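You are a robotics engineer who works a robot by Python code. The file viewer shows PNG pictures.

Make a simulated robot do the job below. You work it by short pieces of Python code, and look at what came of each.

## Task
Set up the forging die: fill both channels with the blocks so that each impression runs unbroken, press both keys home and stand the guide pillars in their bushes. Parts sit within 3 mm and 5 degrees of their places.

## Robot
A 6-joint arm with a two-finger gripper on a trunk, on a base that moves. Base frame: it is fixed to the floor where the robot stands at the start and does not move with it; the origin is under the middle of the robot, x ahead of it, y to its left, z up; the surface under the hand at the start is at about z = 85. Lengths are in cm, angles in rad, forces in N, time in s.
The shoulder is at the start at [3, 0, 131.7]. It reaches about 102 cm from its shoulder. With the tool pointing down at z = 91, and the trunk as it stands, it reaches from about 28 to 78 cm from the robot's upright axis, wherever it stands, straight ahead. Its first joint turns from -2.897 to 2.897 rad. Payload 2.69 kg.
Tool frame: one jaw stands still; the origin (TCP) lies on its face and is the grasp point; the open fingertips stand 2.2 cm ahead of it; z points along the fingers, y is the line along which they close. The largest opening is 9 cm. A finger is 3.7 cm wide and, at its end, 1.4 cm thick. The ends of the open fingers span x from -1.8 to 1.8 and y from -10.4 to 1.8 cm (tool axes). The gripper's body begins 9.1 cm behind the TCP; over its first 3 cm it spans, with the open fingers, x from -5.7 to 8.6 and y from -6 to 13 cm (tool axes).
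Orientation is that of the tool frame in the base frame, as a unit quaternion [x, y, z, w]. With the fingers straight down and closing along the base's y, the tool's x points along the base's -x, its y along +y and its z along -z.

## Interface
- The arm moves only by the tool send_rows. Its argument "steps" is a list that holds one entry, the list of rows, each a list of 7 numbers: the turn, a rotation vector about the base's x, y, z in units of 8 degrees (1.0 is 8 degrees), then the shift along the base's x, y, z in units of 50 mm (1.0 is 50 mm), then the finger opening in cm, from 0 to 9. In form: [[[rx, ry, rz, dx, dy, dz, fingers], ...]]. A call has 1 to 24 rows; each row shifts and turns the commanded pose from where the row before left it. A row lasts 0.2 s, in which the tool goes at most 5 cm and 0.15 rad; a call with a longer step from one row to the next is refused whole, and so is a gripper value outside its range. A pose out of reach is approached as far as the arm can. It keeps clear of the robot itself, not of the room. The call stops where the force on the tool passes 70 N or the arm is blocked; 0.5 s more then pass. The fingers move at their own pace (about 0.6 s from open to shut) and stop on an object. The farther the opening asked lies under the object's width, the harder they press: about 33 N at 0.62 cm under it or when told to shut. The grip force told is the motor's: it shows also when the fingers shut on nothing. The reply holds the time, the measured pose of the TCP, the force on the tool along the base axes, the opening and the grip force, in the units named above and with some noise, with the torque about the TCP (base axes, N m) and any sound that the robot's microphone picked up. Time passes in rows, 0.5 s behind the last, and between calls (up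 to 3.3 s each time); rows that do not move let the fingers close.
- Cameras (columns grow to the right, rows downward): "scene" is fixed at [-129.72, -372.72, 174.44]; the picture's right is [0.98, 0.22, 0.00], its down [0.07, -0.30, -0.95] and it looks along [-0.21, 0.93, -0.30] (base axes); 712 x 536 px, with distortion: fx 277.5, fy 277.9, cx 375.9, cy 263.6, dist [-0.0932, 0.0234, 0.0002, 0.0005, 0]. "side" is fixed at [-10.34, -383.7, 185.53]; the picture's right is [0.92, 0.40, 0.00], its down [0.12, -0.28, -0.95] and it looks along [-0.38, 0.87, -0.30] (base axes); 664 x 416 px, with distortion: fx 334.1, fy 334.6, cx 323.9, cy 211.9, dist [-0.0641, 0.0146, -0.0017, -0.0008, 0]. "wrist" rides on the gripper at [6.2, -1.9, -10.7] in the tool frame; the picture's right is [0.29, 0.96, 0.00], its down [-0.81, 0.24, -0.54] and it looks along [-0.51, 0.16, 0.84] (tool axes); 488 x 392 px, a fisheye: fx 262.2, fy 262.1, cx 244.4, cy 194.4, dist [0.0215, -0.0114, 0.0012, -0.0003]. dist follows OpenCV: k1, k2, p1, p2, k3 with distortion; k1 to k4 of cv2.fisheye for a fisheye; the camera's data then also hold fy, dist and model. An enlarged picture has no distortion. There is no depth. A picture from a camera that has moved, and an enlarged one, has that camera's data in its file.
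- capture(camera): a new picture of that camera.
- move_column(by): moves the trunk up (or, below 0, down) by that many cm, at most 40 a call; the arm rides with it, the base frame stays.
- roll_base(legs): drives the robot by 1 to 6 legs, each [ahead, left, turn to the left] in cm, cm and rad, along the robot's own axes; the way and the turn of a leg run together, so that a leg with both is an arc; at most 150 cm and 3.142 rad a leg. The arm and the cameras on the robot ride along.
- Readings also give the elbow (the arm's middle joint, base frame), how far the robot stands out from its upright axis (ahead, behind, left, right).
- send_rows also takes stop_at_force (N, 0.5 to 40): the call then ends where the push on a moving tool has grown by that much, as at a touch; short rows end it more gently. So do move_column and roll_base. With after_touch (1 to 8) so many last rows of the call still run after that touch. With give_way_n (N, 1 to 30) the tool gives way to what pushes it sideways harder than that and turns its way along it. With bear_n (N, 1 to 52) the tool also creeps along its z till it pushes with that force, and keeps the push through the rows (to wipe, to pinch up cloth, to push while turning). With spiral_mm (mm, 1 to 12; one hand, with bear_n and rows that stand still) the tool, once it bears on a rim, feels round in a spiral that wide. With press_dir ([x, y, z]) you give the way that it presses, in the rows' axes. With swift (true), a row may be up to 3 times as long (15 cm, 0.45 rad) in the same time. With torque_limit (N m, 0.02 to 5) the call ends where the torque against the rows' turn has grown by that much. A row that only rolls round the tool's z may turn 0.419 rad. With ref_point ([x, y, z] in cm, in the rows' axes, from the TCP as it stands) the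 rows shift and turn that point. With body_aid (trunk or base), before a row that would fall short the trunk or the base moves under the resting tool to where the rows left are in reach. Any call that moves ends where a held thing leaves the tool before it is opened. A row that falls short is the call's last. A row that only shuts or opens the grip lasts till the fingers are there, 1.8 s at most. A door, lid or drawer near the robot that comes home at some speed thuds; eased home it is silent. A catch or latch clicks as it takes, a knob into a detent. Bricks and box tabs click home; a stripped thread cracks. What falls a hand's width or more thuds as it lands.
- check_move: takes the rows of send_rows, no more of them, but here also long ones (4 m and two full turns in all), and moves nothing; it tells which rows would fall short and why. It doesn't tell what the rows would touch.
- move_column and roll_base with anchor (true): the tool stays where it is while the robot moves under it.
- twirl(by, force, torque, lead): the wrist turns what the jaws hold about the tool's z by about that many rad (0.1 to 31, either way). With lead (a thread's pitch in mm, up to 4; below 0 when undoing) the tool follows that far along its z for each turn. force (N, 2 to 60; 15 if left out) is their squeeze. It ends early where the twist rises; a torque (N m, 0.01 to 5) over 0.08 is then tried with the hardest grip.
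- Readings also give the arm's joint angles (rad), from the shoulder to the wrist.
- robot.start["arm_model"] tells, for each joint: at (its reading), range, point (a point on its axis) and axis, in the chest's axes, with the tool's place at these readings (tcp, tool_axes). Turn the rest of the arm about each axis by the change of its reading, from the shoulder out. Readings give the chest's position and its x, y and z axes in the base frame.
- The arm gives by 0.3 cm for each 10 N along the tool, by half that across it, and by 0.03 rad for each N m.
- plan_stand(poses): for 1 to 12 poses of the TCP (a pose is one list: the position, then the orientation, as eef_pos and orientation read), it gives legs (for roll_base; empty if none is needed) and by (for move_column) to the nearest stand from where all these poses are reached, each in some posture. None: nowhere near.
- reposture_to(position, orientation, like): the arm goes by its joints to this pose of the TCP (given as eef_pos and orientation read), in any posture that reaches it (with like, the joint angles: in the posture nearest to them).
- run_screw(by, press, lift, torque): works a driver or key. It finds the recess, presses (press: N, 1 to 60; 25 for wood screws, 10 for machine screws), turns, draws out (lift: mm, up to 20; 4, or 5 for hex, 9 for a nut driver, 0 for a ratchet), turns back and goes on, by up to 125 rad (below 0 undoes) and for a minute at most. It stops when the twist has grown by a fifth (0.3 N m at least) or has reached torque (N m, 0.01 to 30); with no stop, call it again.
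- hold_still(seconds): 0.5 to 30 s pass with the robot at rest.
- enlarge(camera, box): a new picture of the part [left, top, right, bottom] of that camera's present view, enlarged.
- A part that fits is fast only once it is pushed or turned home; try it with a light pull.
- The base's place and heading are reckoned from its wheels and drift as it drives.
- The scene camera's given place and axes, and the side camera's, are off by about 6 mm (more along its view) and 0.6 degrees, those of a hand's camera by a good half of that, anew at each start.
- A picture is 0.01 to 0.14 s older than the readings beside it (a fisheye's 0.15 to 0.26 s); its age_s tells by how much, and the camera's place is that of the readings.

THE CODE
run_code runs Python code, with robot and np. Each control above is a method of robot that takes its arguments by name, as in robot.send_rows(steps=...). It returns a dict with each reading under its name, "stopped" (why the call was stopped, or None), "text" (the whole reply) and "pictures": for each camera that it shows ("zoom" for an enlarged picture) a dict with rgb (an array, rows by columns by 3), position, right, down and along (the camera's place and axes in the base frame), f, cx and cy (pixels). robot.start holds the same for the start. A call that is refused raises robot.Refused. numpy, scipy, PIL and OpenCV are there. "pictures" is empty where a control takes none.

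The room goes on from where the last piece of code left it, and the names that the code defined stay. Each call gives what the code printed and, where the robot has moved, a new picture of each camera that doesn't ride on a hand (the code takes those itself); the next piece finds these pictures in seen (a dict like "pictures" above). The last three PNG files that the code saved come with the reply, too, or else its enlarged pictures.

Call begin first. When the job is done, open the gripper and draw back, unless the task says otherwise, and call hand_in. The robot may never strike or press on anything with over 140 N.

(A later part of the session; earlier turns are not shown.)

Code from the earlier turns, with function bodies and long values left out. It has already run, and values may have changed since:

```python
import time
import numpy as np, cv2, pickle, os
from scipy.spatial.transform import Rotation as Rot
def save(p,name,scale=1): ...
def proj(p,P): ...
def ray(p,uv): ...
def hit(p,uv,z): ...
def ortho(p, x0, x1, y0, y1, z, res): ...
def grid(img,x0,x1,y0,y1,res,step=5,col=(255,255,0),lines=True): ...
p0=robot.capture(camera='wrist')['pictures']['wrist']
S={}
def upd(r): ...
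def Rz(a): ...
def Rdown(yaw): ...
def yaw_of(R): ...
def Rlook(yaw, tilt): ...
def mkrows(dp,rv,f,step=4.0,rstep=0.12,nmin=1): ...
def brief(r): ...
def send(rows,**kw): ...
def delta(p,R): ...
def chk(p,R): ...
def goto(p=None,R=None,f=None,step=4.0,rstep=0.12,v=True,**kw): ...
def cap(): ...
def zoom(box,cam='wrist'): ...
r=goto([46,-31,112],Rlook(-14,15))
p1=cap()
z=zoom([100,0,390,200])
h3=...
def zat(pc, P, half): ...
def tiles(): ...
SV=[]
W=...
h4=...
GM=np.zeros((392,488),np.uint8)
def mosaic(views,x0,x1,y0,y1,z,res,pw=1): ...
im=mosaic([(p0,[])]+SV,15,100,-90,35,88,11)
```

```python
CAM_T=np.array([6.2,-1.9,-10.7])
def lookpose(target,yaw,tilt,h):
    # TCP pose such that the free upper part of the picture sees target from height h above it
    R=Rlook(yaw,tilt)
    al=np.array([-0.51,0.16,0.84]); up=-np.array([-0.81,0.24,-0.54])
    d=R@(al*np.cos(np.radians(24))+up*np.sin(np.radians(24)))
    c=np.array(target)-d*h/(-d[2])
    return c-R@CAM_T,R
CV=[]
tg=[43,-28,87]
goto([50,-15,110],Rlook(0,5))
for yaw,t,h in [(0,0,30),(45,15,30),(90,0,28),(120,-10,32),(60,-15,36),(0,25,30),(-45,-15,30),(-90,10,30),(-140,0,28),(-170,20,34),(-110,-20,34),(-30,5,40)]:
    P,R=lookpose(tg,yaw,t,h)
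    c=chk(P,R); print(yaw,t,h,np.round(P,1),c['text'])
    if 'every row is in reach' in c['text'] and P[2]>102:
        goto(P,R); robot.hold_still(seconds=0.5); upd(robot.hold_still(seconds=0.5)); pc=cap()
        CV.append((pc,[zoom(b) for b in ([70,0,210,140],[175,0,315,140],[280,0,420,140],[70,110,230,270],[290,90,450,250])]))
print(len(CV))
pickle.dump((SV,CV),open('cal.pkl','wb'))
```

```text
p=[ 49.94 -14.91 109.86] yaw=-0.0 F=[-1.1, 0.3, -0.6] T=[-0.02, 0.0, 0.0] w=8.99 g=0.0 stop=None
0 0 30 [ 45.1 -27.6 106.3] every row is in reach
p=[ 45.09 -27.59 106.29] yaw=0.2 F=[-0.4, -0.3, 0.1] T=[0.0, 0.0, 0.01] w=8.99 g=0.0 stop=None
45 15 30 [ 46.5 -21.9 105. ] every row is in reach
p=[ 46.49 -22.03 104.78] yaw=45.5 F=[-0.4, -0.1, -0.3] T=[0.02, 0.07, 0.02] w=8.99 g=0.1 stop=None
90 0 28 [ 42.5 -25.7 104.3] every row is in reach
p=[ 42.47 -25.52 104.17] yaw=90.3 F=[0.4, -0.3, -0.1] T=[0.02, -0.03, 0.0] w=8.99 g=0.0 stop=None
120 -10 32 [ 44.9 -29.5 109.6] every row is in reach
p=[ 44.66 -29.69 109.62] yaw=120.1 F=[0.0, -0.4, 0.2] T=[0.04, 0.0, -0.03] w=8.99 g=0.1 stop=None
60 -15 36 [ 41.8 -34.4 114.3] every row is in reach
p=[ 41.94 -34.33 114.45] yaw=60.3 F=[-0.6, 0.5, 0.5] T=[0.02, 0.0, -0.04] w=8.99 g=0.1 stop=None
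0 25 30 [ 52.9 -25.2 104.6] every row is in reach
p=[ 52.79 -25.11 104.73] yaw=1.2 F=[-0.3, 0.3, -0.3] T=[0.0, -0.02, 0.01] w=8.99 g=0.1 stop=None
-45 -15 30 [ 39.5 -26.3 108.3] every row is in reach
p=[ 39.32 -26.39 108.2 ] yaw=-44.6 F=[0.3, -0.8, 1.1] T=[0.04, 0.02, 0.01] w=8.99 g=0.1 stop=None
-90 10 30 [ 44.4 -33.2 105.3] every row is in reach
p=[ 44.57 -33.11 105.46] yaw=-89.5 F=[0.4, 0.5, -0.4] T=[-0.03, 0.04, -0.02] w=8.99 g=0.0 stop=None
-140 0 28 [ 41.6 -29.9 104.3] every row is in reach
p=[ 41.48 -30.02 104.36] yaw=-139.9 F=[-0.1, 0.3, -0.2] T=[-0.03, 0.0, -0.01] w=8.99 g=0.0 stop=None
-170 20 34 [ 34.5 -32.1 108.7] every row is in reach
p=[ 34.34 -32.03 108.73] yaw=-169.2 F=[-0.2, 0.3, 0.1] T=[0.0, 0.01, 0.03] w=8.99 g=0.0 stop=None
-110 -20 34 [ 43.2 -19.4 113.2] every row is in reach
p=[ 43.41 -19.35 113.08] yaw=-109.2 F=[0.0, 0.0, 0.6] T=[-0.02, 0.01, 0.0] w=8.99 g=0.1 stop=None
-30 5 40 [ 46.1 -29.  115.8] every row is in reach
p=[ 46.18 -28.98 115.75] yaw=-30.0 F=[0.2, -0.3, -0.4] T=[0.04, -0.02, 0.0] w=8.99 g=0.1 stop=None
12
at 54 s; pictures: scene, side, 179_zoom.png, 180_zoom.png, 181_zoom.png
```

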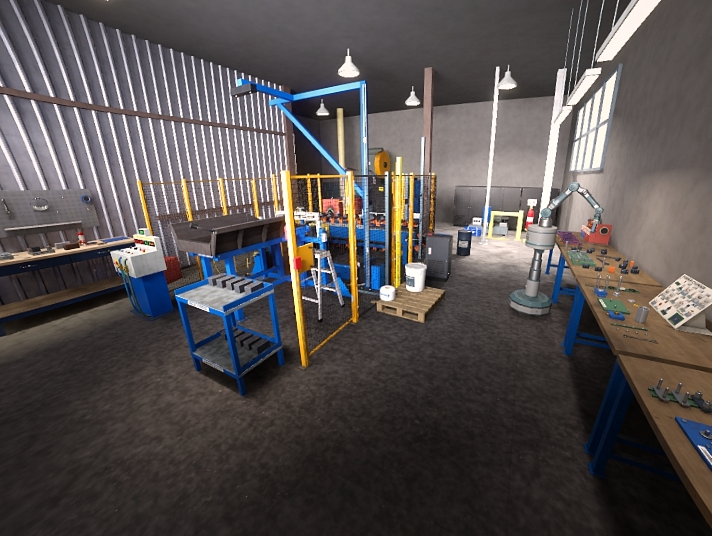

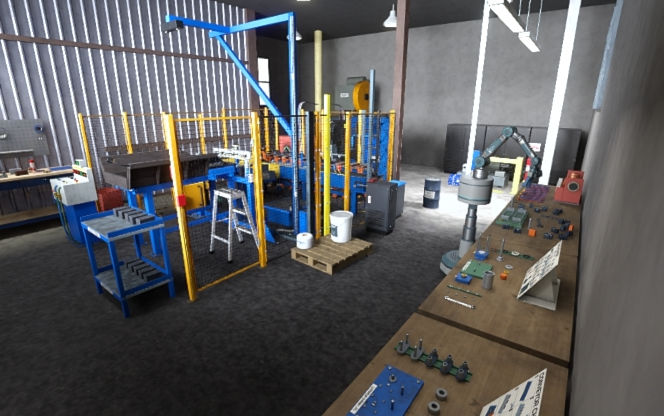

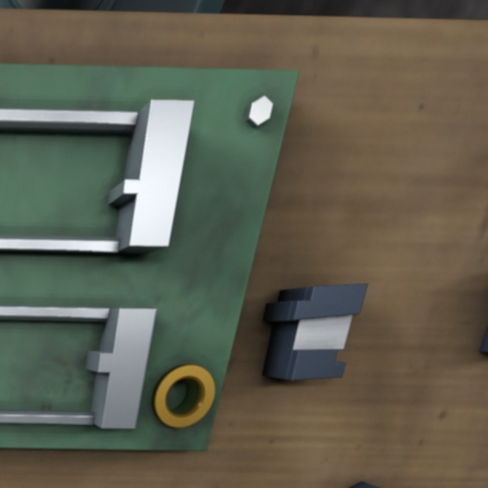

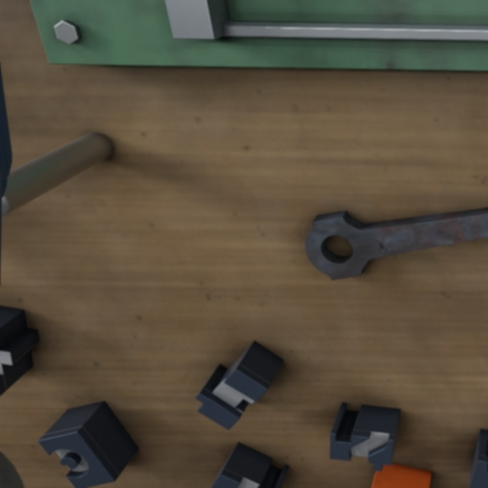

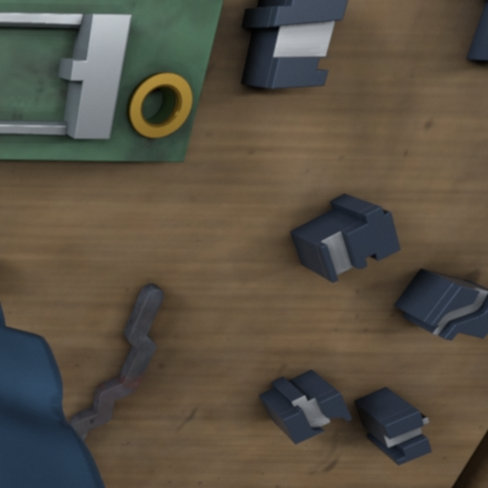

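```python
from scipy.optimize import least_squares
from scipy import ndimage as ndi
def view_ortho(view,x0,x1,y0,y1,z,res):
    pc,T=view
    H=int(round((x1-x0)*res)); W=int(round((y1-y0)*res))
    X=x1-(np.arange(H)+.5)/res; Y=y1-(np.arange(W)+.5)/res
    XX,YY=np.meshgrid(X,Y,indexing='ij'); P=np.stack([XX,YY,np.full_like(XX,z)],-1)
    uvf=proj(pc,P).astype(np.float32)
    m=cv2.remap(GM,uvf[...,0],uvf[...,1],cv2.INTER_NEAREST,borderMode=cv2.BORDER_CONSTANT,borderValue=0)
    out=np.zeros((H,W,3),np.uint8); idx=np.full((H,W),-1); best=np.zeros((H,W))
    for j,t in enumerate(T):
        uv=proj(t,P).astype(np.float32); h,w=t['rgb'].shape[:2]
        mg=np.minimum(np.minimum(uv[...,0],w-1-uv[...,0]),np.minimum(uv[...,1],h-1-uv[...,1]))
        sel=(mg>best)&(m==0)
        im=cv2.remap(np.asarray(t['rgb']).astype(np.uint8),uv[...,0],uv[...,1],cv2.INTER_CUBIC)
        out[sel]=im[sel]; idx[sel]=j; best[sel]=mg[sel]
    return out,idx
# are the camera data the same for all pictures of one stand-still?
for pc,T in CV[:3]:
    print([ (np.round(t['position']-pc['position'],3).tolist(), round(float(np.abs(t['along']-pc['along']).max()),5)) for t in T])
pc=CV[0][0]
for pc,T in CV[:4]:
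    Rc=np.stack([pc['right'],pc['down'],pc['along']],1)
    print(np.round(pc['tR'].T@Rc,4).tolist(), np.round(pc['tR'].T@(pc['position']-pc['tp']),3))
B=(20,75,-62,5)
ims=[view_ortho(v,*B,87,10)[0] for v in CV]
save(np.vstack([np.hstack(ims[i:i+3]) for i in (0,3,6,9)]),'o.png',0.7)
```

```text
[([0.0, 0.0, 0.0], 0.0), ([0.0, 0.0, 0.0], 0.0), ([0.0, 0.0, 0.0], 0.0), ([0.0, 0.0, 0.0], 0.0), ([0.0, 0.0, 0.0], 0.0)]
[([0.0, 0.0, 0.0], 0.0), ([0.0, 0.0, 0.0], 0.0), ([0.0, 0.0, 0.0], 0.0), ([0.0, 0.0, 0.0], 0.0), ([0.0, 0.0, 0.0], 0.0)]
[([0.0, 0.0, 0.0], 0.0), ([0.0, 0.0, 0.0], 0.0), ([0.0, 0.0, 0.0], 0.0), ([0.0, 0.0, 0.0], 0.0), ([0.0, 0.0, 0.0], 0.0)]
[[0.2885, -0.8095, -0.5115], [0.9575, 0.2436, 0.1545], [-0.0006, -0.5343, 0.8453]] [  6.074  -1.823 -10.538]
[[0.287, -0.8089, -0.513], [0.9579, 0.2432, 0.1524], [0.0016, -0.5352, 0.8447]] [  6.132  -1.698 -10.73 ]
[[0.2861, -0.8096, -0.5124], [0.9581, 0.2423, 0.1524], [0.0007, -0.5345, 0.8452]] [  6.208  -1.845 -10.782]
[[0.2876, -0.8077, -0.5147], [0.9578, 0.2428, 0.1541], [0.0006, -0.5373, 0.8434]] [  6.219  -1.987 -10.709]
at 54 s; pictures: o.png
```

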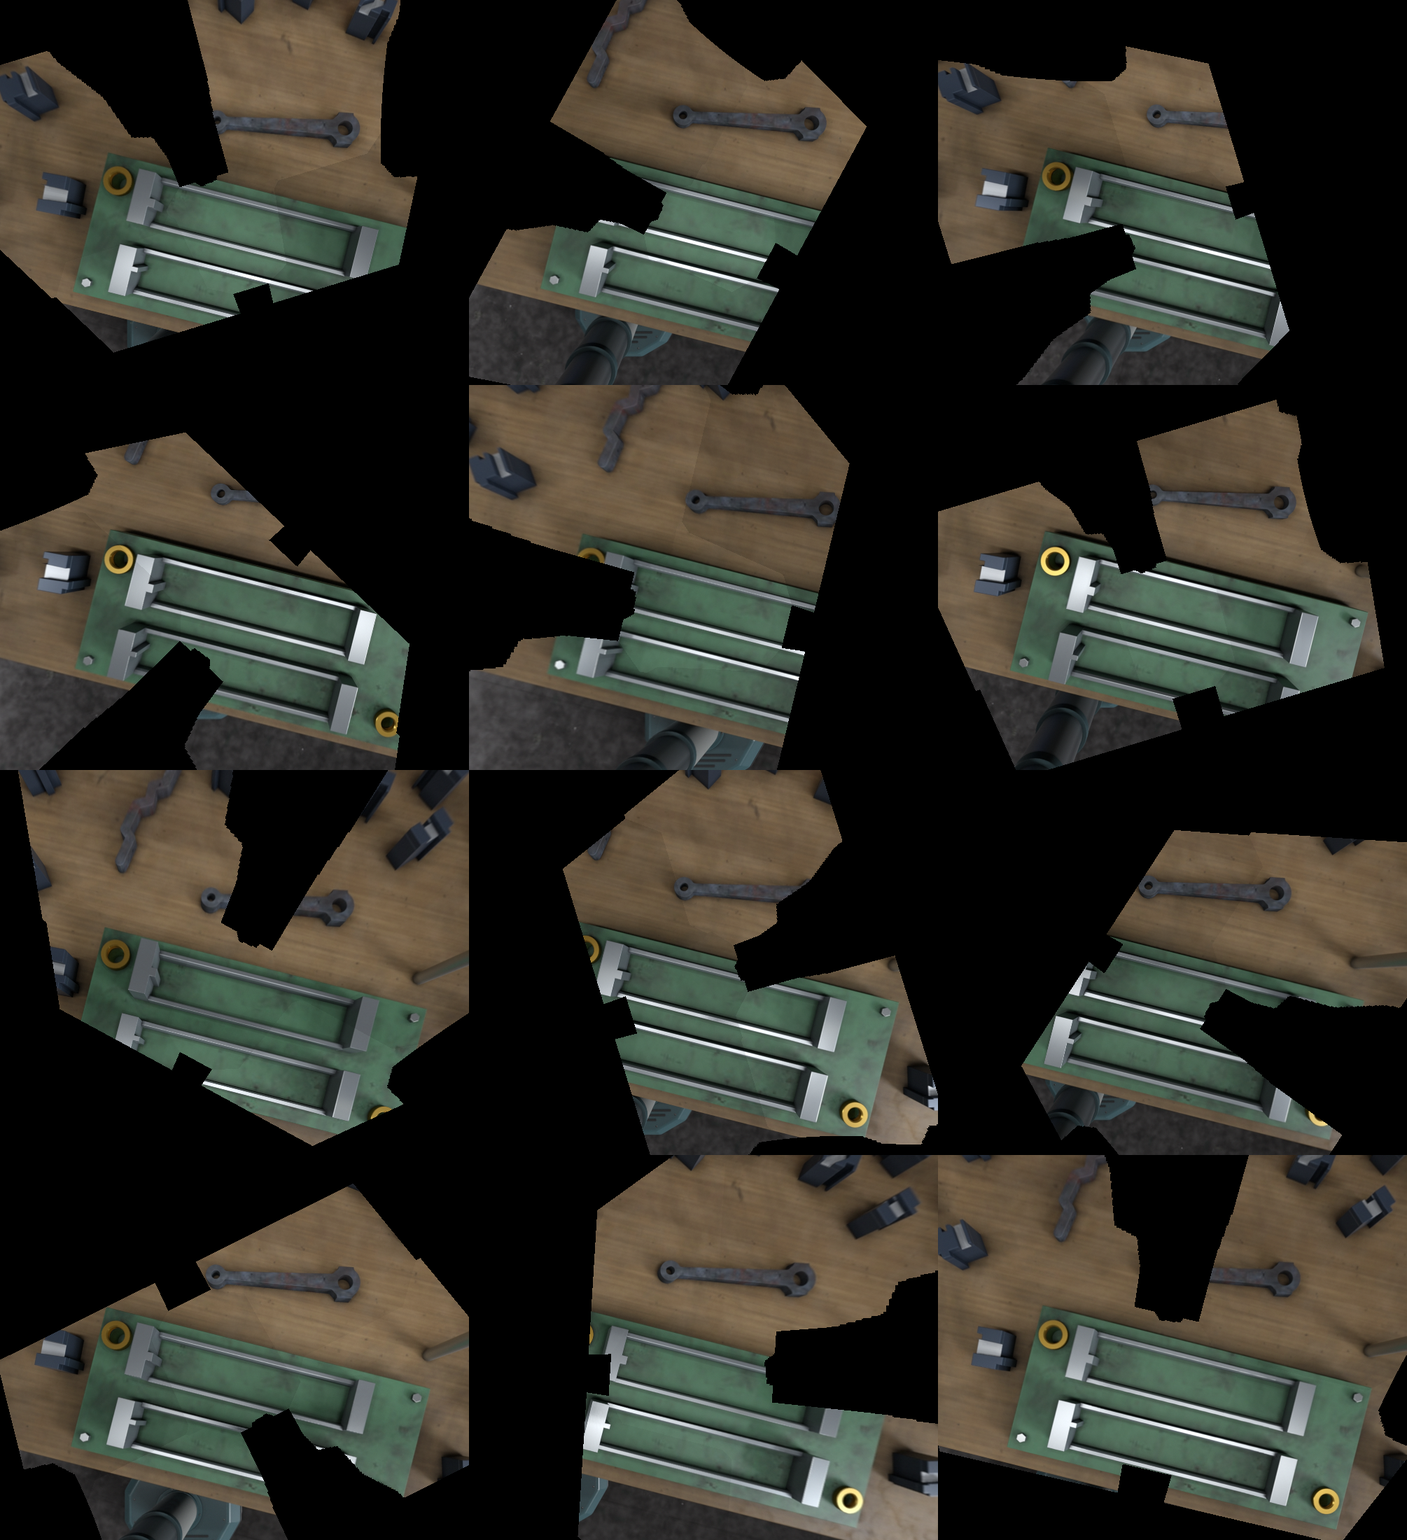

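```python
def prep(view,B,z,res,kind):
    im,idx=view_ortho(view,*B,z,res)
    f=cv2.GaussianBlur(im.astype(np.float32),(0,0),1.2)
    r_,g_,b_=f[...,0],f[...,1],f[...,2]
    if kind=='wood': m=(r_>g_*1.1)&(g_>b_*1.12)&(r_>45)&(r_<g_*1.5)&(g_<b_*1.8)
    else: m=(g_>r_*1.2)&(g_>b_*1.1)&(g_>35)
    m&=idx>=0
    ed=(ndi.maximum_filter(idx,3)!=ndi.minimum_filter(idx,3))
    m&=~ed
    m=ndi.binary_erosion(m,iterations=2)
    g=np.log(np.maximum(f.mean(-1),5))
    mm=m.astype(np.float32)
    hp=np.zeros_like(g)
    for j in np.unique(idx[idx>=0]):
        mj=mm*(idx==j)
        lo=cv2.GaussianBlur(g*mj,(0,0),8)/np.maximum(cv2.GaussianBlur(mj,(0,0),8),1e-3)
        hp+=(g-lo)*mj
    return hp.astype(np.float32),m,idx
def matches(views,B,z,res,kind,half,srch,step,pairs=None,pre=None):
    Pp=pre or [prep(v,B,z,res,kind) for v in views]
    out=[]
    H,W=Pp[0][0].shape
    def w(u,v): return np.array([B[1]-(v+.5)/res,B[3]-(u+.5)/res,z])
    for i in range(len(views)):
      for j in range(i+1,len(views)):
        if pairs is not None and (i,j) not in pairs: continue
        a,ma,ia=Pp[i]; b,mb,ib=Pp[j]
        for v in range(half+srch,H-half-srch,step):
          for u in range(half+srch,W-half-srch,step):
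            if not(ma[v,u] and mb[v,u]): continue
            if ma[v-half:v+half+1,u-half:u+half+1].mean()<0.97 or mb[v-half:v+half+1,u-half:u+half+1].mean()<0.9: continue
            t=a[v-half:v+half+1,u-half:u+half+1]
            c=cv2.matchTemplate(b[v-half-srch:v+half+srch+1,u-half-srch:u+half+srch+1],t,cv2.TM_CCOEFF_NORMED)
            k=np.unravel_index(c.argmax(),c.shape)
            if c[k]<0.72 or min(k)<1 or max(k)>2*srch-1: continue
            y,x=k
            hxx=c[y,x+1]+c[y,x-1]-2*c[k]; hyy=c[y+1,x]+c[y-1,x]-2*c[k]; hxy=(c[y+1,x+1]+c[y-1,x-1]-c[y+1,x-1]-c[y-1,x+1])/4
            Hm=np.array([[hxx,hxy],[hxy,hyy]]); ev=np.linalg.eigvalsh(-Hm)
            if ev[0]<0.02: continue
            d=-np.linalg.solve(Hm,[(c[y,x+1]-c[y,x-1])/2,(c[y+1,x]-c[y-1,x])/2])
            if np.abs(d).max()>1: continue
            Pa=w(u,v); Pb=w(u+x-srch+d[0],v+y-srch+d[1])
            def dirc(view,P):
                pc=view[0]; Rc=np.stack([pc['right'],pc['down'],pc['along']],1); dd=np.linalg.solve(Rc,P-pc['position']); return dd/np.linalg.norm(dd)
            out.append((i,j,dirc(views[i],Pa),dirc(views[j],Pb),0 if kind=='wood' else 1,c[k]))
    return out
t0=time.time()
M=matches(CV,(25,85,-65,10),85,14,'wood',20,18,25)
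print(len(M),time.time()-t0)
M2=matches(CV,(20,58,-60,0),87.3,14,'green',16,18,14)
print(len(M2),time.time()-t0)
```

```text
864 22.403712034225464
2251 31.977566480636597
at 54 s; pictures: none, as the robot has not moved
```

```python
def fitcal(views,MM,free=False,x0=None):
    I=np.array([m[0] for m in MM]); J=np.array([m[1] for m in MM]); A=np.array([m[2] for m in MM]); Bv=np.array([m[3] for m in MM]); K=np.array([m[4] for m in MM])
    C=np.array([v[0]['position'] for v in views]); RC=np.array([np.stack([v[0]['right'],v[0]['down'],v[0]['along']],1) for v in views])
    n=len(views)
    def res(x):
        dR=Rot.from_rotvec(x[3:6]/100).as_matrix()
        C2=C+RC@x[:3]; R2=RC@dR
        if free:
            e=x[8:].reshape(n,6); C2=C2+e[:,:3]; R2=Rot.from_rotvec(e[:,3:]/100).as_matrix()@R2
        z=x[6:8][K]
        def h(i,d):
            dw=np.einsum('nij,nj->ni',R2[i],d); t=(z-C2[i,2])/dw[:,2]; return C2[i]+t[:,None]*dw
        r=(h(I,A)-h(J,Bv))[:,:2].ravel()
        if free: r=np.r_[r,x[8:]*0.3]
        return r
    x=np.r_[np.zeros(6),85,87.3]
    if x0 is not None: x=x0[:8].copy()
    if free: x=np.r_[x,np.zeros(6*n)]
    s=least_squares(res,x,loss='cauchy',f_scale=0.05)
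    r=res(s.x)[:2*len(MM)]
    print('x',np.round(s.x[:8],3),'med abs',np.median(np.abs(r)),'p90',np.percentile(np.abs(r),90),'init',np.median(np.abs(res(x))))
    return s.x
xa=fitcal(CV,M+M2); xb=fitcal(CV,M+M2,True,xa); print(np.round(xb[8:].reshape(-1,6),3))
for i in range(6):
    r=upd(robot.hold_still(seconds=0.5)); pc=cap(); print(r['eef_pos'],r['orientation'],pc['position'],pc['along'],r['robot x, y, heading'],r['chest position'])
```

```text
x [ 0.223  0.142  0.273  0.239  0.295 -0.973 81.757 84.808] med abs 0.06792461289110108 p90 0.1744565752447656 init 0.4386967622808058
x [ 2.0000e-02 -1.3176e+01  2.9774e+01 -7.6000e-02 -9.5000e-02  2.1000e-01
  8.5740e+01  8.5741e+01] med abs 1.4916147748067488e-05 p90 5.432604509110209e-05 init 0.0670559736887597
[[-8.510e-01 -2.840e-01  9.350e-01 -0.000e+00  0.000e+00 -0.000e+00]
 [ 5.000e-02  6.900e-02  1.333e+00  0.000e+00 -0.000e+00  0.000e+00]
 [-1.820e-01 -9.310e-01  3.010e+00 -0.000e+00  0.000e+00  0.000e+00]
 [-2.700e-01 -5.000e-03 -2.422e+00 -0.000e+00  0.000e+00  0.000e+00]
 [ 3.000e-02  2.340e+00 -7.504e+00  0.000e+00 -0.000e+00  0.000e+00]
 [ 5.500e-02 -1.300e-02 -4.100e-02 -0.000e+00 -0.000e+00 -0.000e+00]
 [ 4.900e-02  3.800e-02 -1.327e+00  0.000e+00 -0.000e+00  0.000e+00]
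 [-1.270e-01  1.560e-01  1.215e+00  0.000e+00  0.000e+00 -0.000e+00]
 [ 4.280e-01  4.890e-01  2.798e+00  0.000e+00 -0.000e+00  0.000e+00]
 [ 7.050e-01 -3.500e-02 -3.047e+00 -0.000e+00 -0.000e+00 -0.000e+00]
 [-1.300e-02 -3.021e+00 -6.637e+00 -0.000e+00  0.000e+00 -0.000e+00]
 [ 2.000e-02 -1.220e-01 -8.709e+00 -0.000e+00 -0.000e+00 -0.000e+00]]
[46.17, -29.03, 115.71] [0.259, 0.965, 0.001, -0.045] [ 41.06 -27.68 126.97] [ 0.445  -0.1013 -0.8897] [0.05, 0.11, 0.004] [0.37, -0.32, 131.6]
[46.17, -29.03, 115.71] [0.259, 0.965, 0.001, -0.045] [ 41.06 -27.68 126.97] [ 0.445  -0.1013 -0.8898] [0.05, 0.11, 0.004] [0.37, -0.32, 131.6]
[46.17, -29.03, 115.71] [0.259, 0.965, 0.001, -0.045] [ 41.06 -27.68 126.97] [ 0.445  -0.1012 -0.8897] [0.05, 0.11, 0.004] [0.37, -0.32, 131.6]
[46.17, -29.03, 115.71] [0.259, 0.965, 0.001, -0.045] [ 41.06 -27.67 126.97] [ 0.445  -0.1012 -0.8897] [0.05, 0.11, 0.004] [0.37, -0.32, 131.6]
[46.17, -29.02, 115.71] [0.259, 0.965, 0.001, -0.045] [ 41.06 -27.67 126.97] [ 0.445  -0.1012 -0.8898] [0.05, 0.11, 0.004] [0.37, -0.32, 131.6]
[46.17, -29.02, 115.71] [0.259, 0.965, 0.001, -0.045] [ 41.06 -27.67 126.97] [ 0.445  -0.1012 -0.8898] [0.05, 0.11, 0.004] [0.37, -0.32, 131.6]
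at 57 s; pictures: scene, side
```

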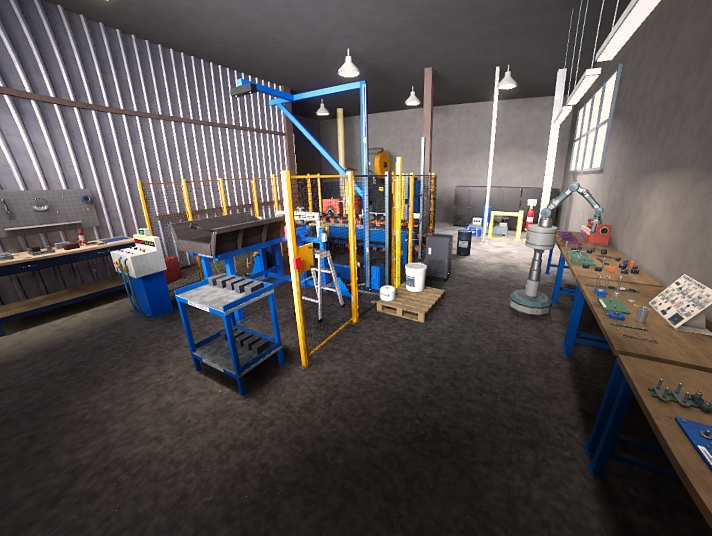

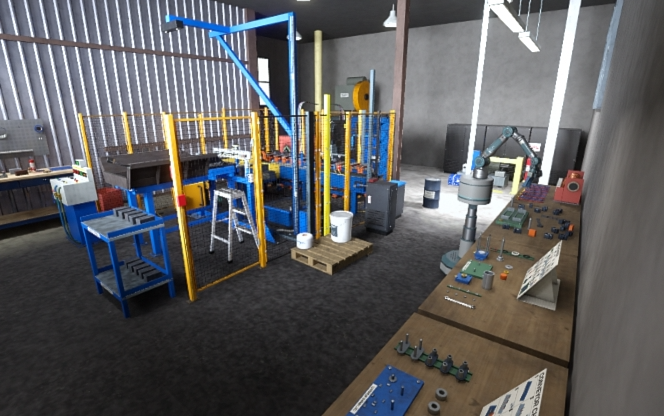

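```python
M=matches(CV,(25,90,-70,15),81.9,14,'wood',20,14,25)
M2=matches(CV,(20,58,-60,0),84.85,14,'green',16,14,14)
print(len(M),len(M2))
RCT=np.mean([v[0]['tR'].T@np.stack([v[0]['right'],v[0]['down'],v[0]['along']],1) for v in CV+SV],0); RCT=Rot.from_matrix(RCT).as_matrix()
TCT=np.mean([v[0]['tR'].T@(v[0]['position']-v[0]['tp']) for v in CV+SV],0)
print(RCT,TCT)
def fitcal(views,MM,free=False,x0=None,src='cam',wfree=1.0):
    I=np.array([m[0] for m in MM]); J=np.array([m[1] for m in MM]); A=np.array([m[2] for m in MM]); Bv=np.array([m[3] for m in MM]); K=np.array([m[4] for m in MM])
    if src=='cam':
        C=np.array([v[0]['position'] for v in views]); RC=np.array([np.stack([v[0]['right'],v[0]['down'],v[0]['along']],1) for v in views])
    else:
        C=np.array([v[0]['tp']+v[0]['tR']@TCT for v in views]); RC=np.array([v[0]['tR']@RCT for v in views])
    n=len(views)
    def res(x):
        dR=Rot.from_rotvec(x[3:6]/100).as_matrix()
        C2=C+RC@x[:3]; R2=RC@dR
        if free:
            e=x[8:].reshape(n,6); C2=C2+e[:,:3]; R2=Rot.from_rotvec(e[:,3:]/100).as_matrix()@R2
        z=x[6:8][K]
        def h(i,d):
            dw=np.einsum('nij,nj->ni',R2[i],d); t=(z-C2[i,2])/dw[:,2]; return C2[i]+t[:,None]*dw,t
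        a,ta=h(I,A); b,tb=h(J,Bv)
        r=((a-b)[:,:2]*(70/(ta+tb))[:,None]).ravel()
        if free: r=np.r_[r,x[8:]*wfree*np.tile([.2,.2,.2,.1,.1,.1],n)]
        return r
    x=np.r_[np.zeros(6),81.9,84.85]
    if x0 is not None: x=x0[:8].copy()
    if free: x=np.r_[x,np.zeros(6*n)]
    s=least_squares(res,x,loss='soft_l1',f_scale=0.03)
    r=res(s.x)[:2*len(MM)]
    print(src,'x',np.round(s.x[:8],3),'med abs %.4f p90 %.4f'%(np.median(np.abs(r)),np.percentile(np.abs(r),90)))
    return s.x
xa=fitcal(CV,M+M2); xt=fitcal(CV,M+M2,src='tool')
xb=fitcal(CV,M+M2,True,xa); print(np.round(xb[8:].reshape(-1,6),3))
xc=fitcal(CV,M+M2,True,xa,src='tool'); print(np.round(xc[8:].reshape(-1,6),3))
```

```text
1988 3716
[[ 2.87315662e-01 -8.08889272e-01 -5.12979392e-01]
 [ 9.57835951e-01  2.42611137e-01  1.53915977e-01]
 [-4.64688379e-05 -5.35572575e-01  8.44489204e-01]] [  6.14561812  -1.81781006 -10.68613366]
cam x [ 1.9800e-01  2.4800e-01  2.2000e-02  2.1400e-01 -2.9000e-02 -8.6000e-02
  8.1758e+01  8.4827e+01] med abs 0.0662 p90 0.1525
tool x [ 1.5600e-01  3.0000e-01 -2.3000e-01  8.0000e-03 -1.6800e-01  3.2600e-01
  8.2028e+01  8.5031e+01] med abs 0.0688 p90 0.1805
cam x [ 1.2200e-01  1.7900e-01  8.4000e-02  6.0000e-02  5.8400e-01 -8.9500e-01
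  8.1932e+01  8.4936e+01] med abs 0.0116 p90 0.0583
[[-0.017 -0.036  0.006 -0.109 -0.219 -0.031]
 [ 0.042  0.041 -0.008 -0.147 -0.369  0.099]
 [-0.053 -0.031  0.055 -0.016 -0.069  0.039]
 [ 0.036  0.113  0.082 -0.11  -0.021  0.051]
 [ 0.074 -0.002  0.032  0.185  0.301  0.146]
 [-0.068  0.219  0.031 -0.501 -0.155  0.029]
 [ 0.013 -0.071 -0.013  0.21  -0.274  0.242]
 [ 0.059  0.017 -0.029  0.108  0.116 -0.065]
 [ 0.027 -0.027 -0.143  0.006 -0.127 -0.101]
 [ 0.014 -0.142  0.146  0.488 -0.114  0.079]
 [-0.077  0.046 -0.081 -0.022 -0.379  0.244]
 [-0.056 -0.057 -0.083 -0.022 -0.138 -0.099]]
tool x [ 1.3500e-01  3.0800e-01 -1.4200e-01  7.6000e-02  5.2600e-01 -9.1500e-01
  8.2124e+01  8.5133e+01] med abs 0.0116 p90 0.0582
[[ 0.001 -0.06  -0.155 -0.044 -0.064  0.087]
 [-0.107  0.086  0.017 -0.221 -0.45   0.092]
 [-0.079 -0.087  0.135 -0.124 -0.121 -0.08 ]
 [ 0.133  0.157  0.084  0.042  0.123  0.072]
 [ 0.086 -0.015  0.042  0.295  0.437 -0.048]
 [-0.043  0.046 -0.026 -0.219 -0.162 -0.16 ]
 [-0.011 -0.067  0.074  0.241 -0.26   0.144]
 [-0.006 -0.042 -0.024  0.022 -0.054  0.053]
 [ 0.014  0.027 -0.038  0.166 -0.036 -0.009]
 [ 0.078 -0.12  -0.064  0.64   0.001  0.057]
 [-0.082  0.033 -0.012  0.048 -0.586  0.133]
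 [ 0.03   0.06  -0.036 -0.062 -0.022  0.195]]
at 57 s; pictures: none, as the robot has not moved
```

```python
AV=CV+SV
t0=time.time()
Pp=[prep(v,(25,100,-85,30),81.9,14,'wood') for v in AV]
pairs={(i,j) for i in range(len(AV)) for j in range(i+1,len(AV)) if j>=12}
M3=matches(AV,(25,100,-85,30),81.9,14,'wood',20,14,25,pairs,Pp)
M4=matches(AV,(20,58,-60,0),84.85,14,'green',16,14,14,pairs)
print(len(M3),len(M4),time.time()-t0)
MM=M+M2[::2]+M3+M4[::2]
xa=fitcal(AV,MM); xb=fitcal(AV,MM,True,xa); print(np.round(xb[8:].reshape(-1,6),3))
xc=fitcal(AV,MM,True,xa,src='tool')
```

```text
3565 2150 73.38143849372864
cam x [ 1.9100e-01  1.4200e-01  1.8100e-01  1.1900e-01 -3.9000e-02 -5.0000e-02
  8.1845e+01  8.4786e+01] med abs 0.0660 p90 0.1672
cam x [ 1.8200e-01  8.9000e-02  2.6700e-01  8.2000e-02  1.0200e-01 -2.4100e-01
  8.1955e+01  8.4949e+01] med abs 0.0085 p90 0.0462
[[-0.007 -0.073  0.037 -0.093 -0.185 -0.003]
 [ 0.138 -0.008  0.024 -0.035 -0.072  0.089]
 [-0.019 -0.034  0.1   -0.055  0.05   0.072]
 [ 0.045  0.086  0.093 -0.067  0.03   0.092]
 [ 0.024  0.006  0.023  0.143  0.191  0.183]
 [-0.03   0.081  0.044 -0.148 -0.057 -0.026]
 [ 0.038 -0.046  0.008  0.02  -0.173  0.254]
 [-0.001 -0.009  0.001  0.067 -0.027 -0.058]
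 [ 0.005 -0.025 -0.1   -0.079 -0.111 -0.07 ]
 [-0.023 -0.043  0.166  0.128 -0.159  0.04 ]
 [ 0.001  0.018 -0.104 -0.071 -0.128  0.252]
 [-0.054 -0.102 -0.107  0.041 -0.146 -0.072]
 [ 0.067  0.003 -0.041 -0.165  0.034 -0.031]
 [ 0.154  0.008 -0.159  0.472  0.197 -0.044]
 [-0.019 -0.007  0.015 -0.071 -0.127 -0.036]
 [-0.012  0.059 -0.02  -0.13   0.226  0.122]
 [-0.104  0.167  0.042 -0.203  0.034 -0.147]
 [-0.303 -0.031 -0.039 -0.872 -0.914 -0.152]]
tool x [ 1.8600e-01  1.9600e-01  4.6000e-02  7.0000e-02  1.1100e-01 -2.7600e-01
  8.2114e+01  8.5115e+01] med abs 0.0085 p90 0.0462
at 57 s; pictures: none, as the robot has not moved
```

```python
h5=r'''
CALT=np.array([0.185,0.12,0.22]); CALR=np.array([0.001,0.0005,-0.0018])
def fix(p):
    if 'raw' not in p: p['raw']=(p['position'].copy(),np.stack([p['right'],p['down'],p['along']],1))
    c,Rc=p['raw']; U,_,Vt=np.linalg.svd(Rc); Rc=U@Vt
    p['position']=c+Rc@CALT; R2=Rc@Rot.from_rotvec(CALR).as_matrix()
    p['right'],p['down'],p['along']=R2.T.copy()
    return p
def cap(): 
    p=robot.capture(camera='wrist')['pictures']['wrist']; p['tp']=S['p'].copy(); p['tR']=S['R'].copy(); return fix(p)
def zoom(box,cam='wrist'):
    p=robot.enlarge(camera=cam,box=[int(round(b)) for b in box])['pictures']['zoom']; p['tp']=S['p'].copy(); p['tR']=S['R'].copy()
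    return fix(p) if cam=='wrist' else p
def rest(t=0.5): return upd(robot.hold_still(seconds=t))
'''
exec(h5)
for pc,T in AV:
    fix(pc)
    for t in T: fix(t)
fix(p0)
im=mosaic([(p0,[])]+SV,15,105,-90,35,85.4,11)
save(grid(im,15,105,-90,35,11,10),'o.png')
```

```text
at 57 s; pictures: o.png
```

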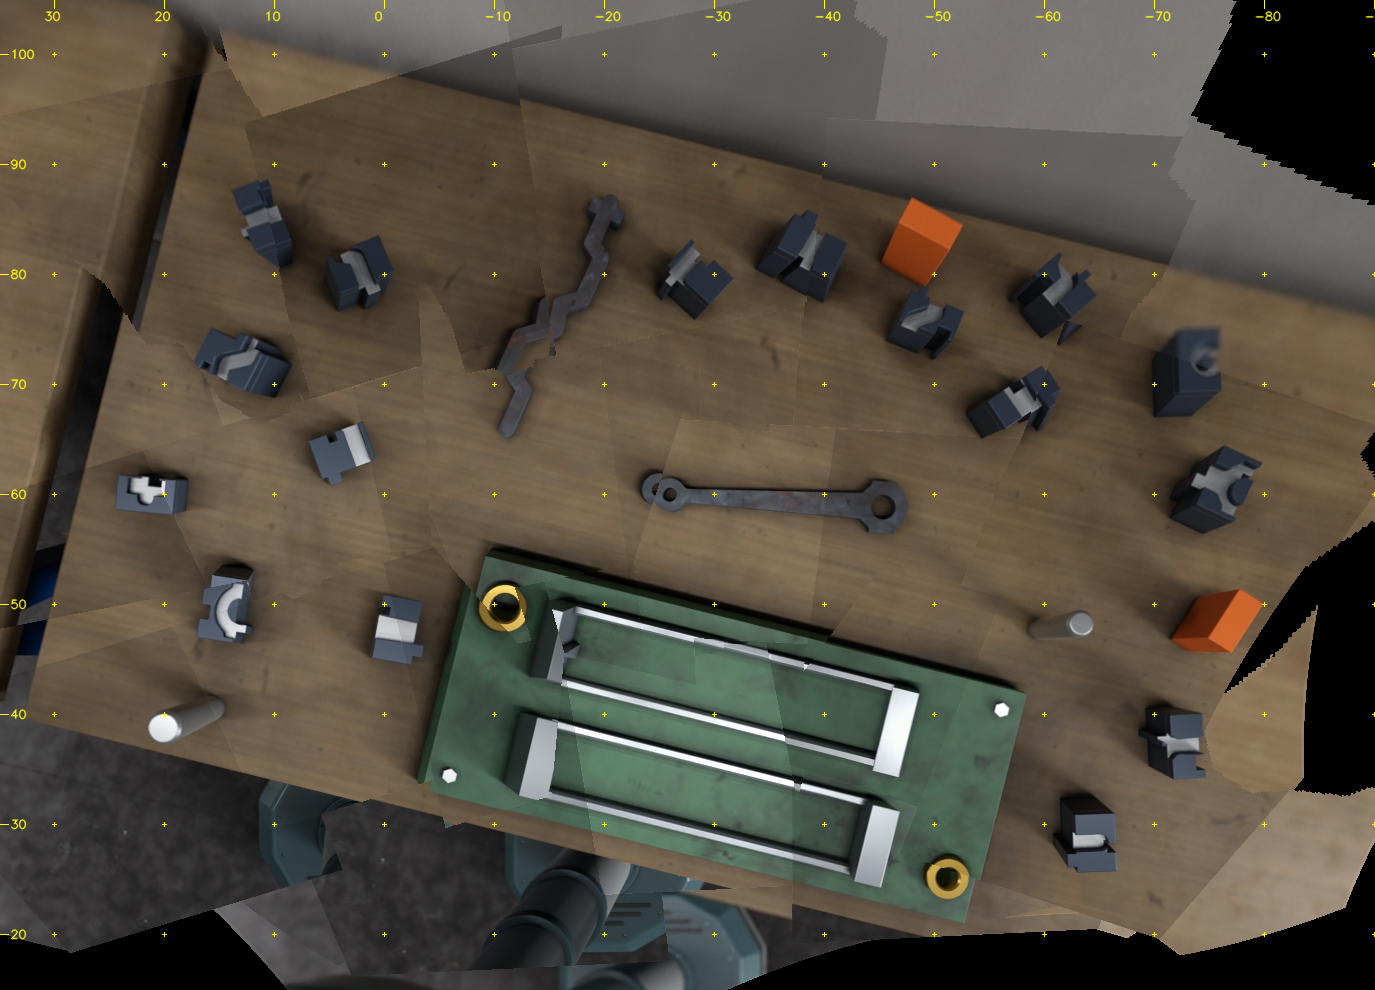

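```python
BP={'L1':(47.7,-1.3),'L2':(49.6,14.3),'L3':(60,21.5),'L4':(63.7,3.8),'L5':(72,13.5),'L6':(80.5,2),'L7':(85.5,11),
'R1':(79.5,-28.5),'R2':(82,-38),'R3':(76,-49.5),'R4':(78.5,-61),'R5':(68.5,-57.5),'R6':(72,-73),'R7':(61,-76),'R8':(37.5,-72.3),'R9':(28.7,-64.2)}
def overpose(xy,yaw,tilt,zc):
    R=Rlook(yaw,tilt); c=np.array([xy[0],xy[1],zc]); return c-R@CAM_T,R
CU={}
def closeup(n,P,R,half=5.0,zt=85.4):
    goto(P,R); rest(); pc=cap(); z=zat(pc,[*BP[n],zt],half); CU.setdefault(n,[]).append(z); return pc,z
def oview(z,xy,zt=85.4,half=4.5,res=50):
    return ortho(z,xy[0]-half,xy[0]+half,xy[1]-half,xy[1]+half,zt,res)
def sheet(ims,labels=None,n=4):
    ims=[i.copy() for i in ims]
    if labels:
        for i,l in zip(ims,labels): cv2.putText(i,l,(5,22),cv2.FONT_HERSHEY_SIMPLEX,0.7,(255,255,0),2)
    while len(ims)%n: ims.append(np.zeros_like(ims[0]))
    return np.vstack([np.hstack(ims[i:i+n]) for i in range(0,len(ims),n)])
def gam(im,g=0.65): return (255*(im/255.)**g).astype(np.uint8)
goto([48,-10,108],Rlook(-100,5))
for n in ['L1','L2','L3','L4','L5','L6','L7']:
    P,R=overpose(BP[n],-145,7 if BP[n][0]<75 else 18,111.5)
    c=chk(P,R); print(n,np.round(P,1),c['text'])
    if 'every row is in reach' in c['text']: closeup(n,P,R)
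ns=list(CU)
save(sheet([gam(oview(CU[n][-1],BP[n],res=40)) for n in ns],ns),'o.png')
```

```text
p=[ 48.02  -9.94 108.04] yaw=-100.0 F=[-0.2, 0.5, -0.4] T=[0.01, -0.01, 0.02] w=8.99 g=0.1 stop=None
L1 [ 44.5  -5.3 100.1] every row is in reach
p=[ 44.47  -5.25 100.2 ] yaw=-145.0 F=[-0.2, 0.2, -0.7] T=[-0.02, 0.0, -0.02] w=8.99 g=0.1 stop=None
L2 [ 46.4  10.3 100.1] every row is in reach
p=[46.46 10.42 99.85] yaw=-144.8 F=[-0.6, 0.1, -0.2] T=[0.01, -0.02, 0.01] w=8.99 g=0.0 stop=None
L3 [ 56.8  17.5 100.1] every row is in reach
p=[56.81 17.4  99.98] yaw=-144.9 F=[0.0, 1.1, -0.3] T=[0.02, -0.02, 0.01] w=8.99 g=0.1 stop=None
L4 [ 60.5  -0.2 100.1] every row is in reach
p=[60.51 -0.46 99.93] yaw=-144.8 F=[-0.6, -0.6, 0.2] T=[0.01, 0.03, 0.01] w=8.99 g=0.1 stop=None
L5 [ 68.8   9.5 100.1] every row is in reach
p=[ 68.92   9.34 100.17] yaw=-144.8 F=[0.1, -0.3, -0.6] T=[0.03, -0.02, 0.01] w=8.99 g=0.1 stop=None
L6 [78.8 -0.3 99.3] every row is in reach
p=[78.81 -0.29 99.47] yaw=-144.0 F=[0.4, -0.5, 0.8] T=[0.0, 0.01, 0.0] w=8.99 g=0.1 stop=None
L7 [83.8  8.7 99.3] every row is in reach
p=[83.76  8.79 99.39] yaw=-144.5 F=[-0.6, 0.0, -0.4] T=[-0.02, 0.0, 0.0] w=8.99 g=0.0 stop=None
at 74 s; pictures: scene, side, o.png
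```

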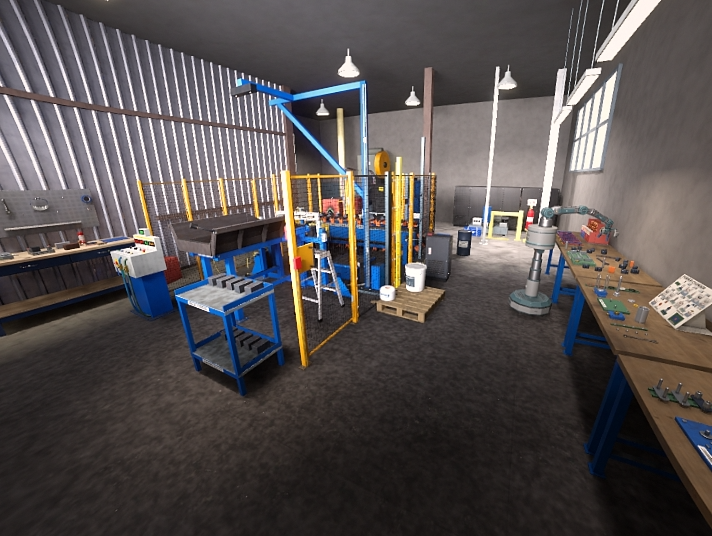

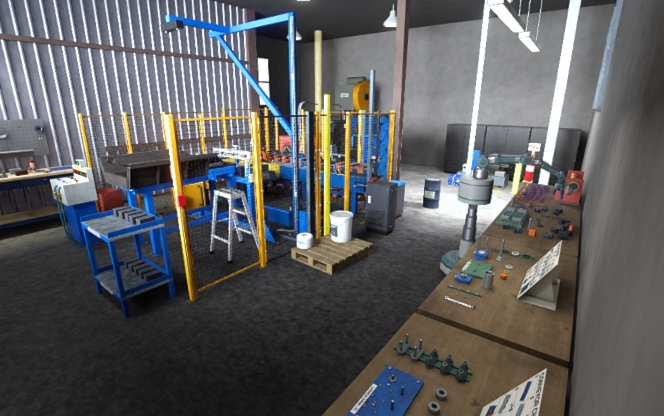

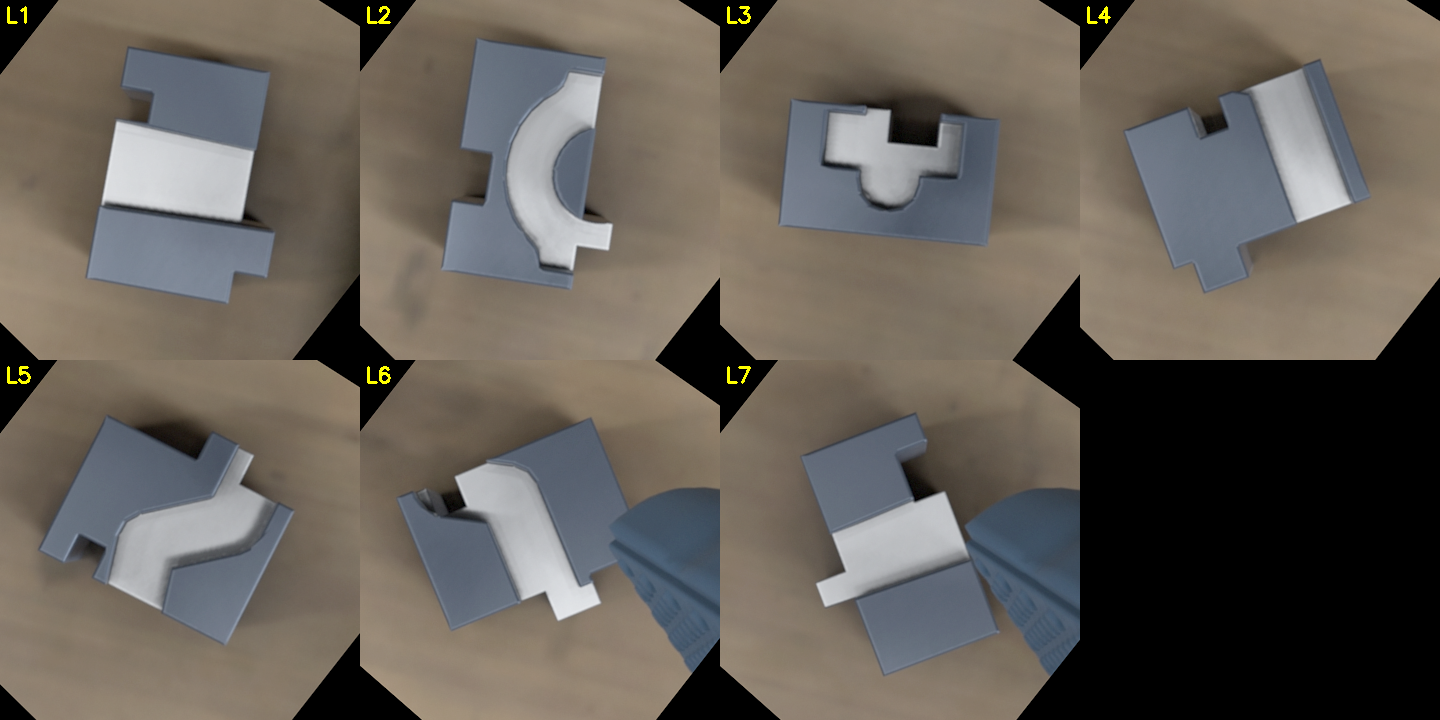

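```python
BP.update({'Bf':(49.7,-10.8),'Sf':(46,-16.5),'Sn':(36,-14.5),'Mn':(32,-29.5),'Mf':(42,-31.5),'Ef':(38.5,-45.5),'En':(28,-43.5),'Bn':(25,-51.3)})
goto([62,-3,104],Rlook(-145,7))
DV=[]
for n in ['Bf','Sf','Sn','Mn','Mf','Ef','En','Bn']:
    P,R=overpose(BP[n],-120,9,114)
    c=chk(P,R); print(n,np.round(P,1),c['text'])
    if 'every row is in reach' in c['text']:
        pc,z=closeup(n,P,R,half=6,zt=87)
        DV.append((pc,tiles()))
ns=['Bf','Sf','Sn','Mn','Mf','Ef','En','Bn']
save(sheet([gam(oview(CU[n][-1],BP[n],zt=87,half=6,res=30),0.9) for n in ns],ns),'o.png')
```

```text
p=[ 61.9   -3.01 103.85] yaw=-144.6 F=[1.3, -0.3, -0.7] T=[0.04, -0.02, 0.0] w=8.99 g=0.0 stop=None
Bf [ 48.6 -15.4 102.4] every row is in reach
p=[ 48.57 -15.44 102.61] yaw=-120.0 F=[0.0, -0.2, -0.5] T=[-0.05, 0.01, 0.04] w=8.99 g=0.1 stop=None
Sf [ 44.9 -21.1 102.4] every row is in reach
p=[ 45.07 -21.12 102.22] yaw=-120.0 F=[-0.4, -0.4, 0.4] T=[0.03, -0.02, -0.02] w=8.99 g=0.1 stop=None
Sn [ 34.9 -19.1 102.4] every row is in reach
p=[ 34.81 -18.95 102.68] yaw=-120.1 F=[-0.1, -0.3, -0.1] T=[-0.05, 0.03, 0.03] w=8.99 g=0.0 stop=None
Mn [ 30.9 -34.1 102.4] every row is in reach
p=[ 31.07 -34.04 102.25] yaw=-119.5 F=[-0.8, 0.0, -0.8] T=[-0.05, 0.01, 0.03] w=8.99 g=0.1 stop=None
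Mf [ 40.9 -36.1 102.4] every row is in reach
p=[ 40.92 -36.22 102.41] yaw=-120.0 F=[0.4, 0.8, 0.0] T=[0.02, -0.01, 0.05] w=8.99 g=0.0 stop=None
Ef [ 37.4 -50.1 102.4] every row is in reach
p=[ 37.47 -50.08 102.45] yaw=-119.9 F=[-0.3, 0.3, -0.1] T=[-0.01, 0.02, -0.04] w=8.99 g=0.1 stop=None
En [ 26.9 -48.1 102.4] every row is in reach
p=[ 27.   -48.09 102.5 ] yaw=-119.5 F=[0.4, 0.3, -0.8] T=[-0.02, -0.02, 0.01] w=8.99 g=0.1 stop=None
Bn [ 23.9 -55.9 102.4] every row is in reach
p=[ 23.78 -56.03 102.31] yaw=-119.9 F=[-0.2, 0.0, -0.7] T=[-0.01, -0.02, -0.02] w=8.99 g=0.0 stop=None
at 91 s; pictures: scene, side, o.png
```

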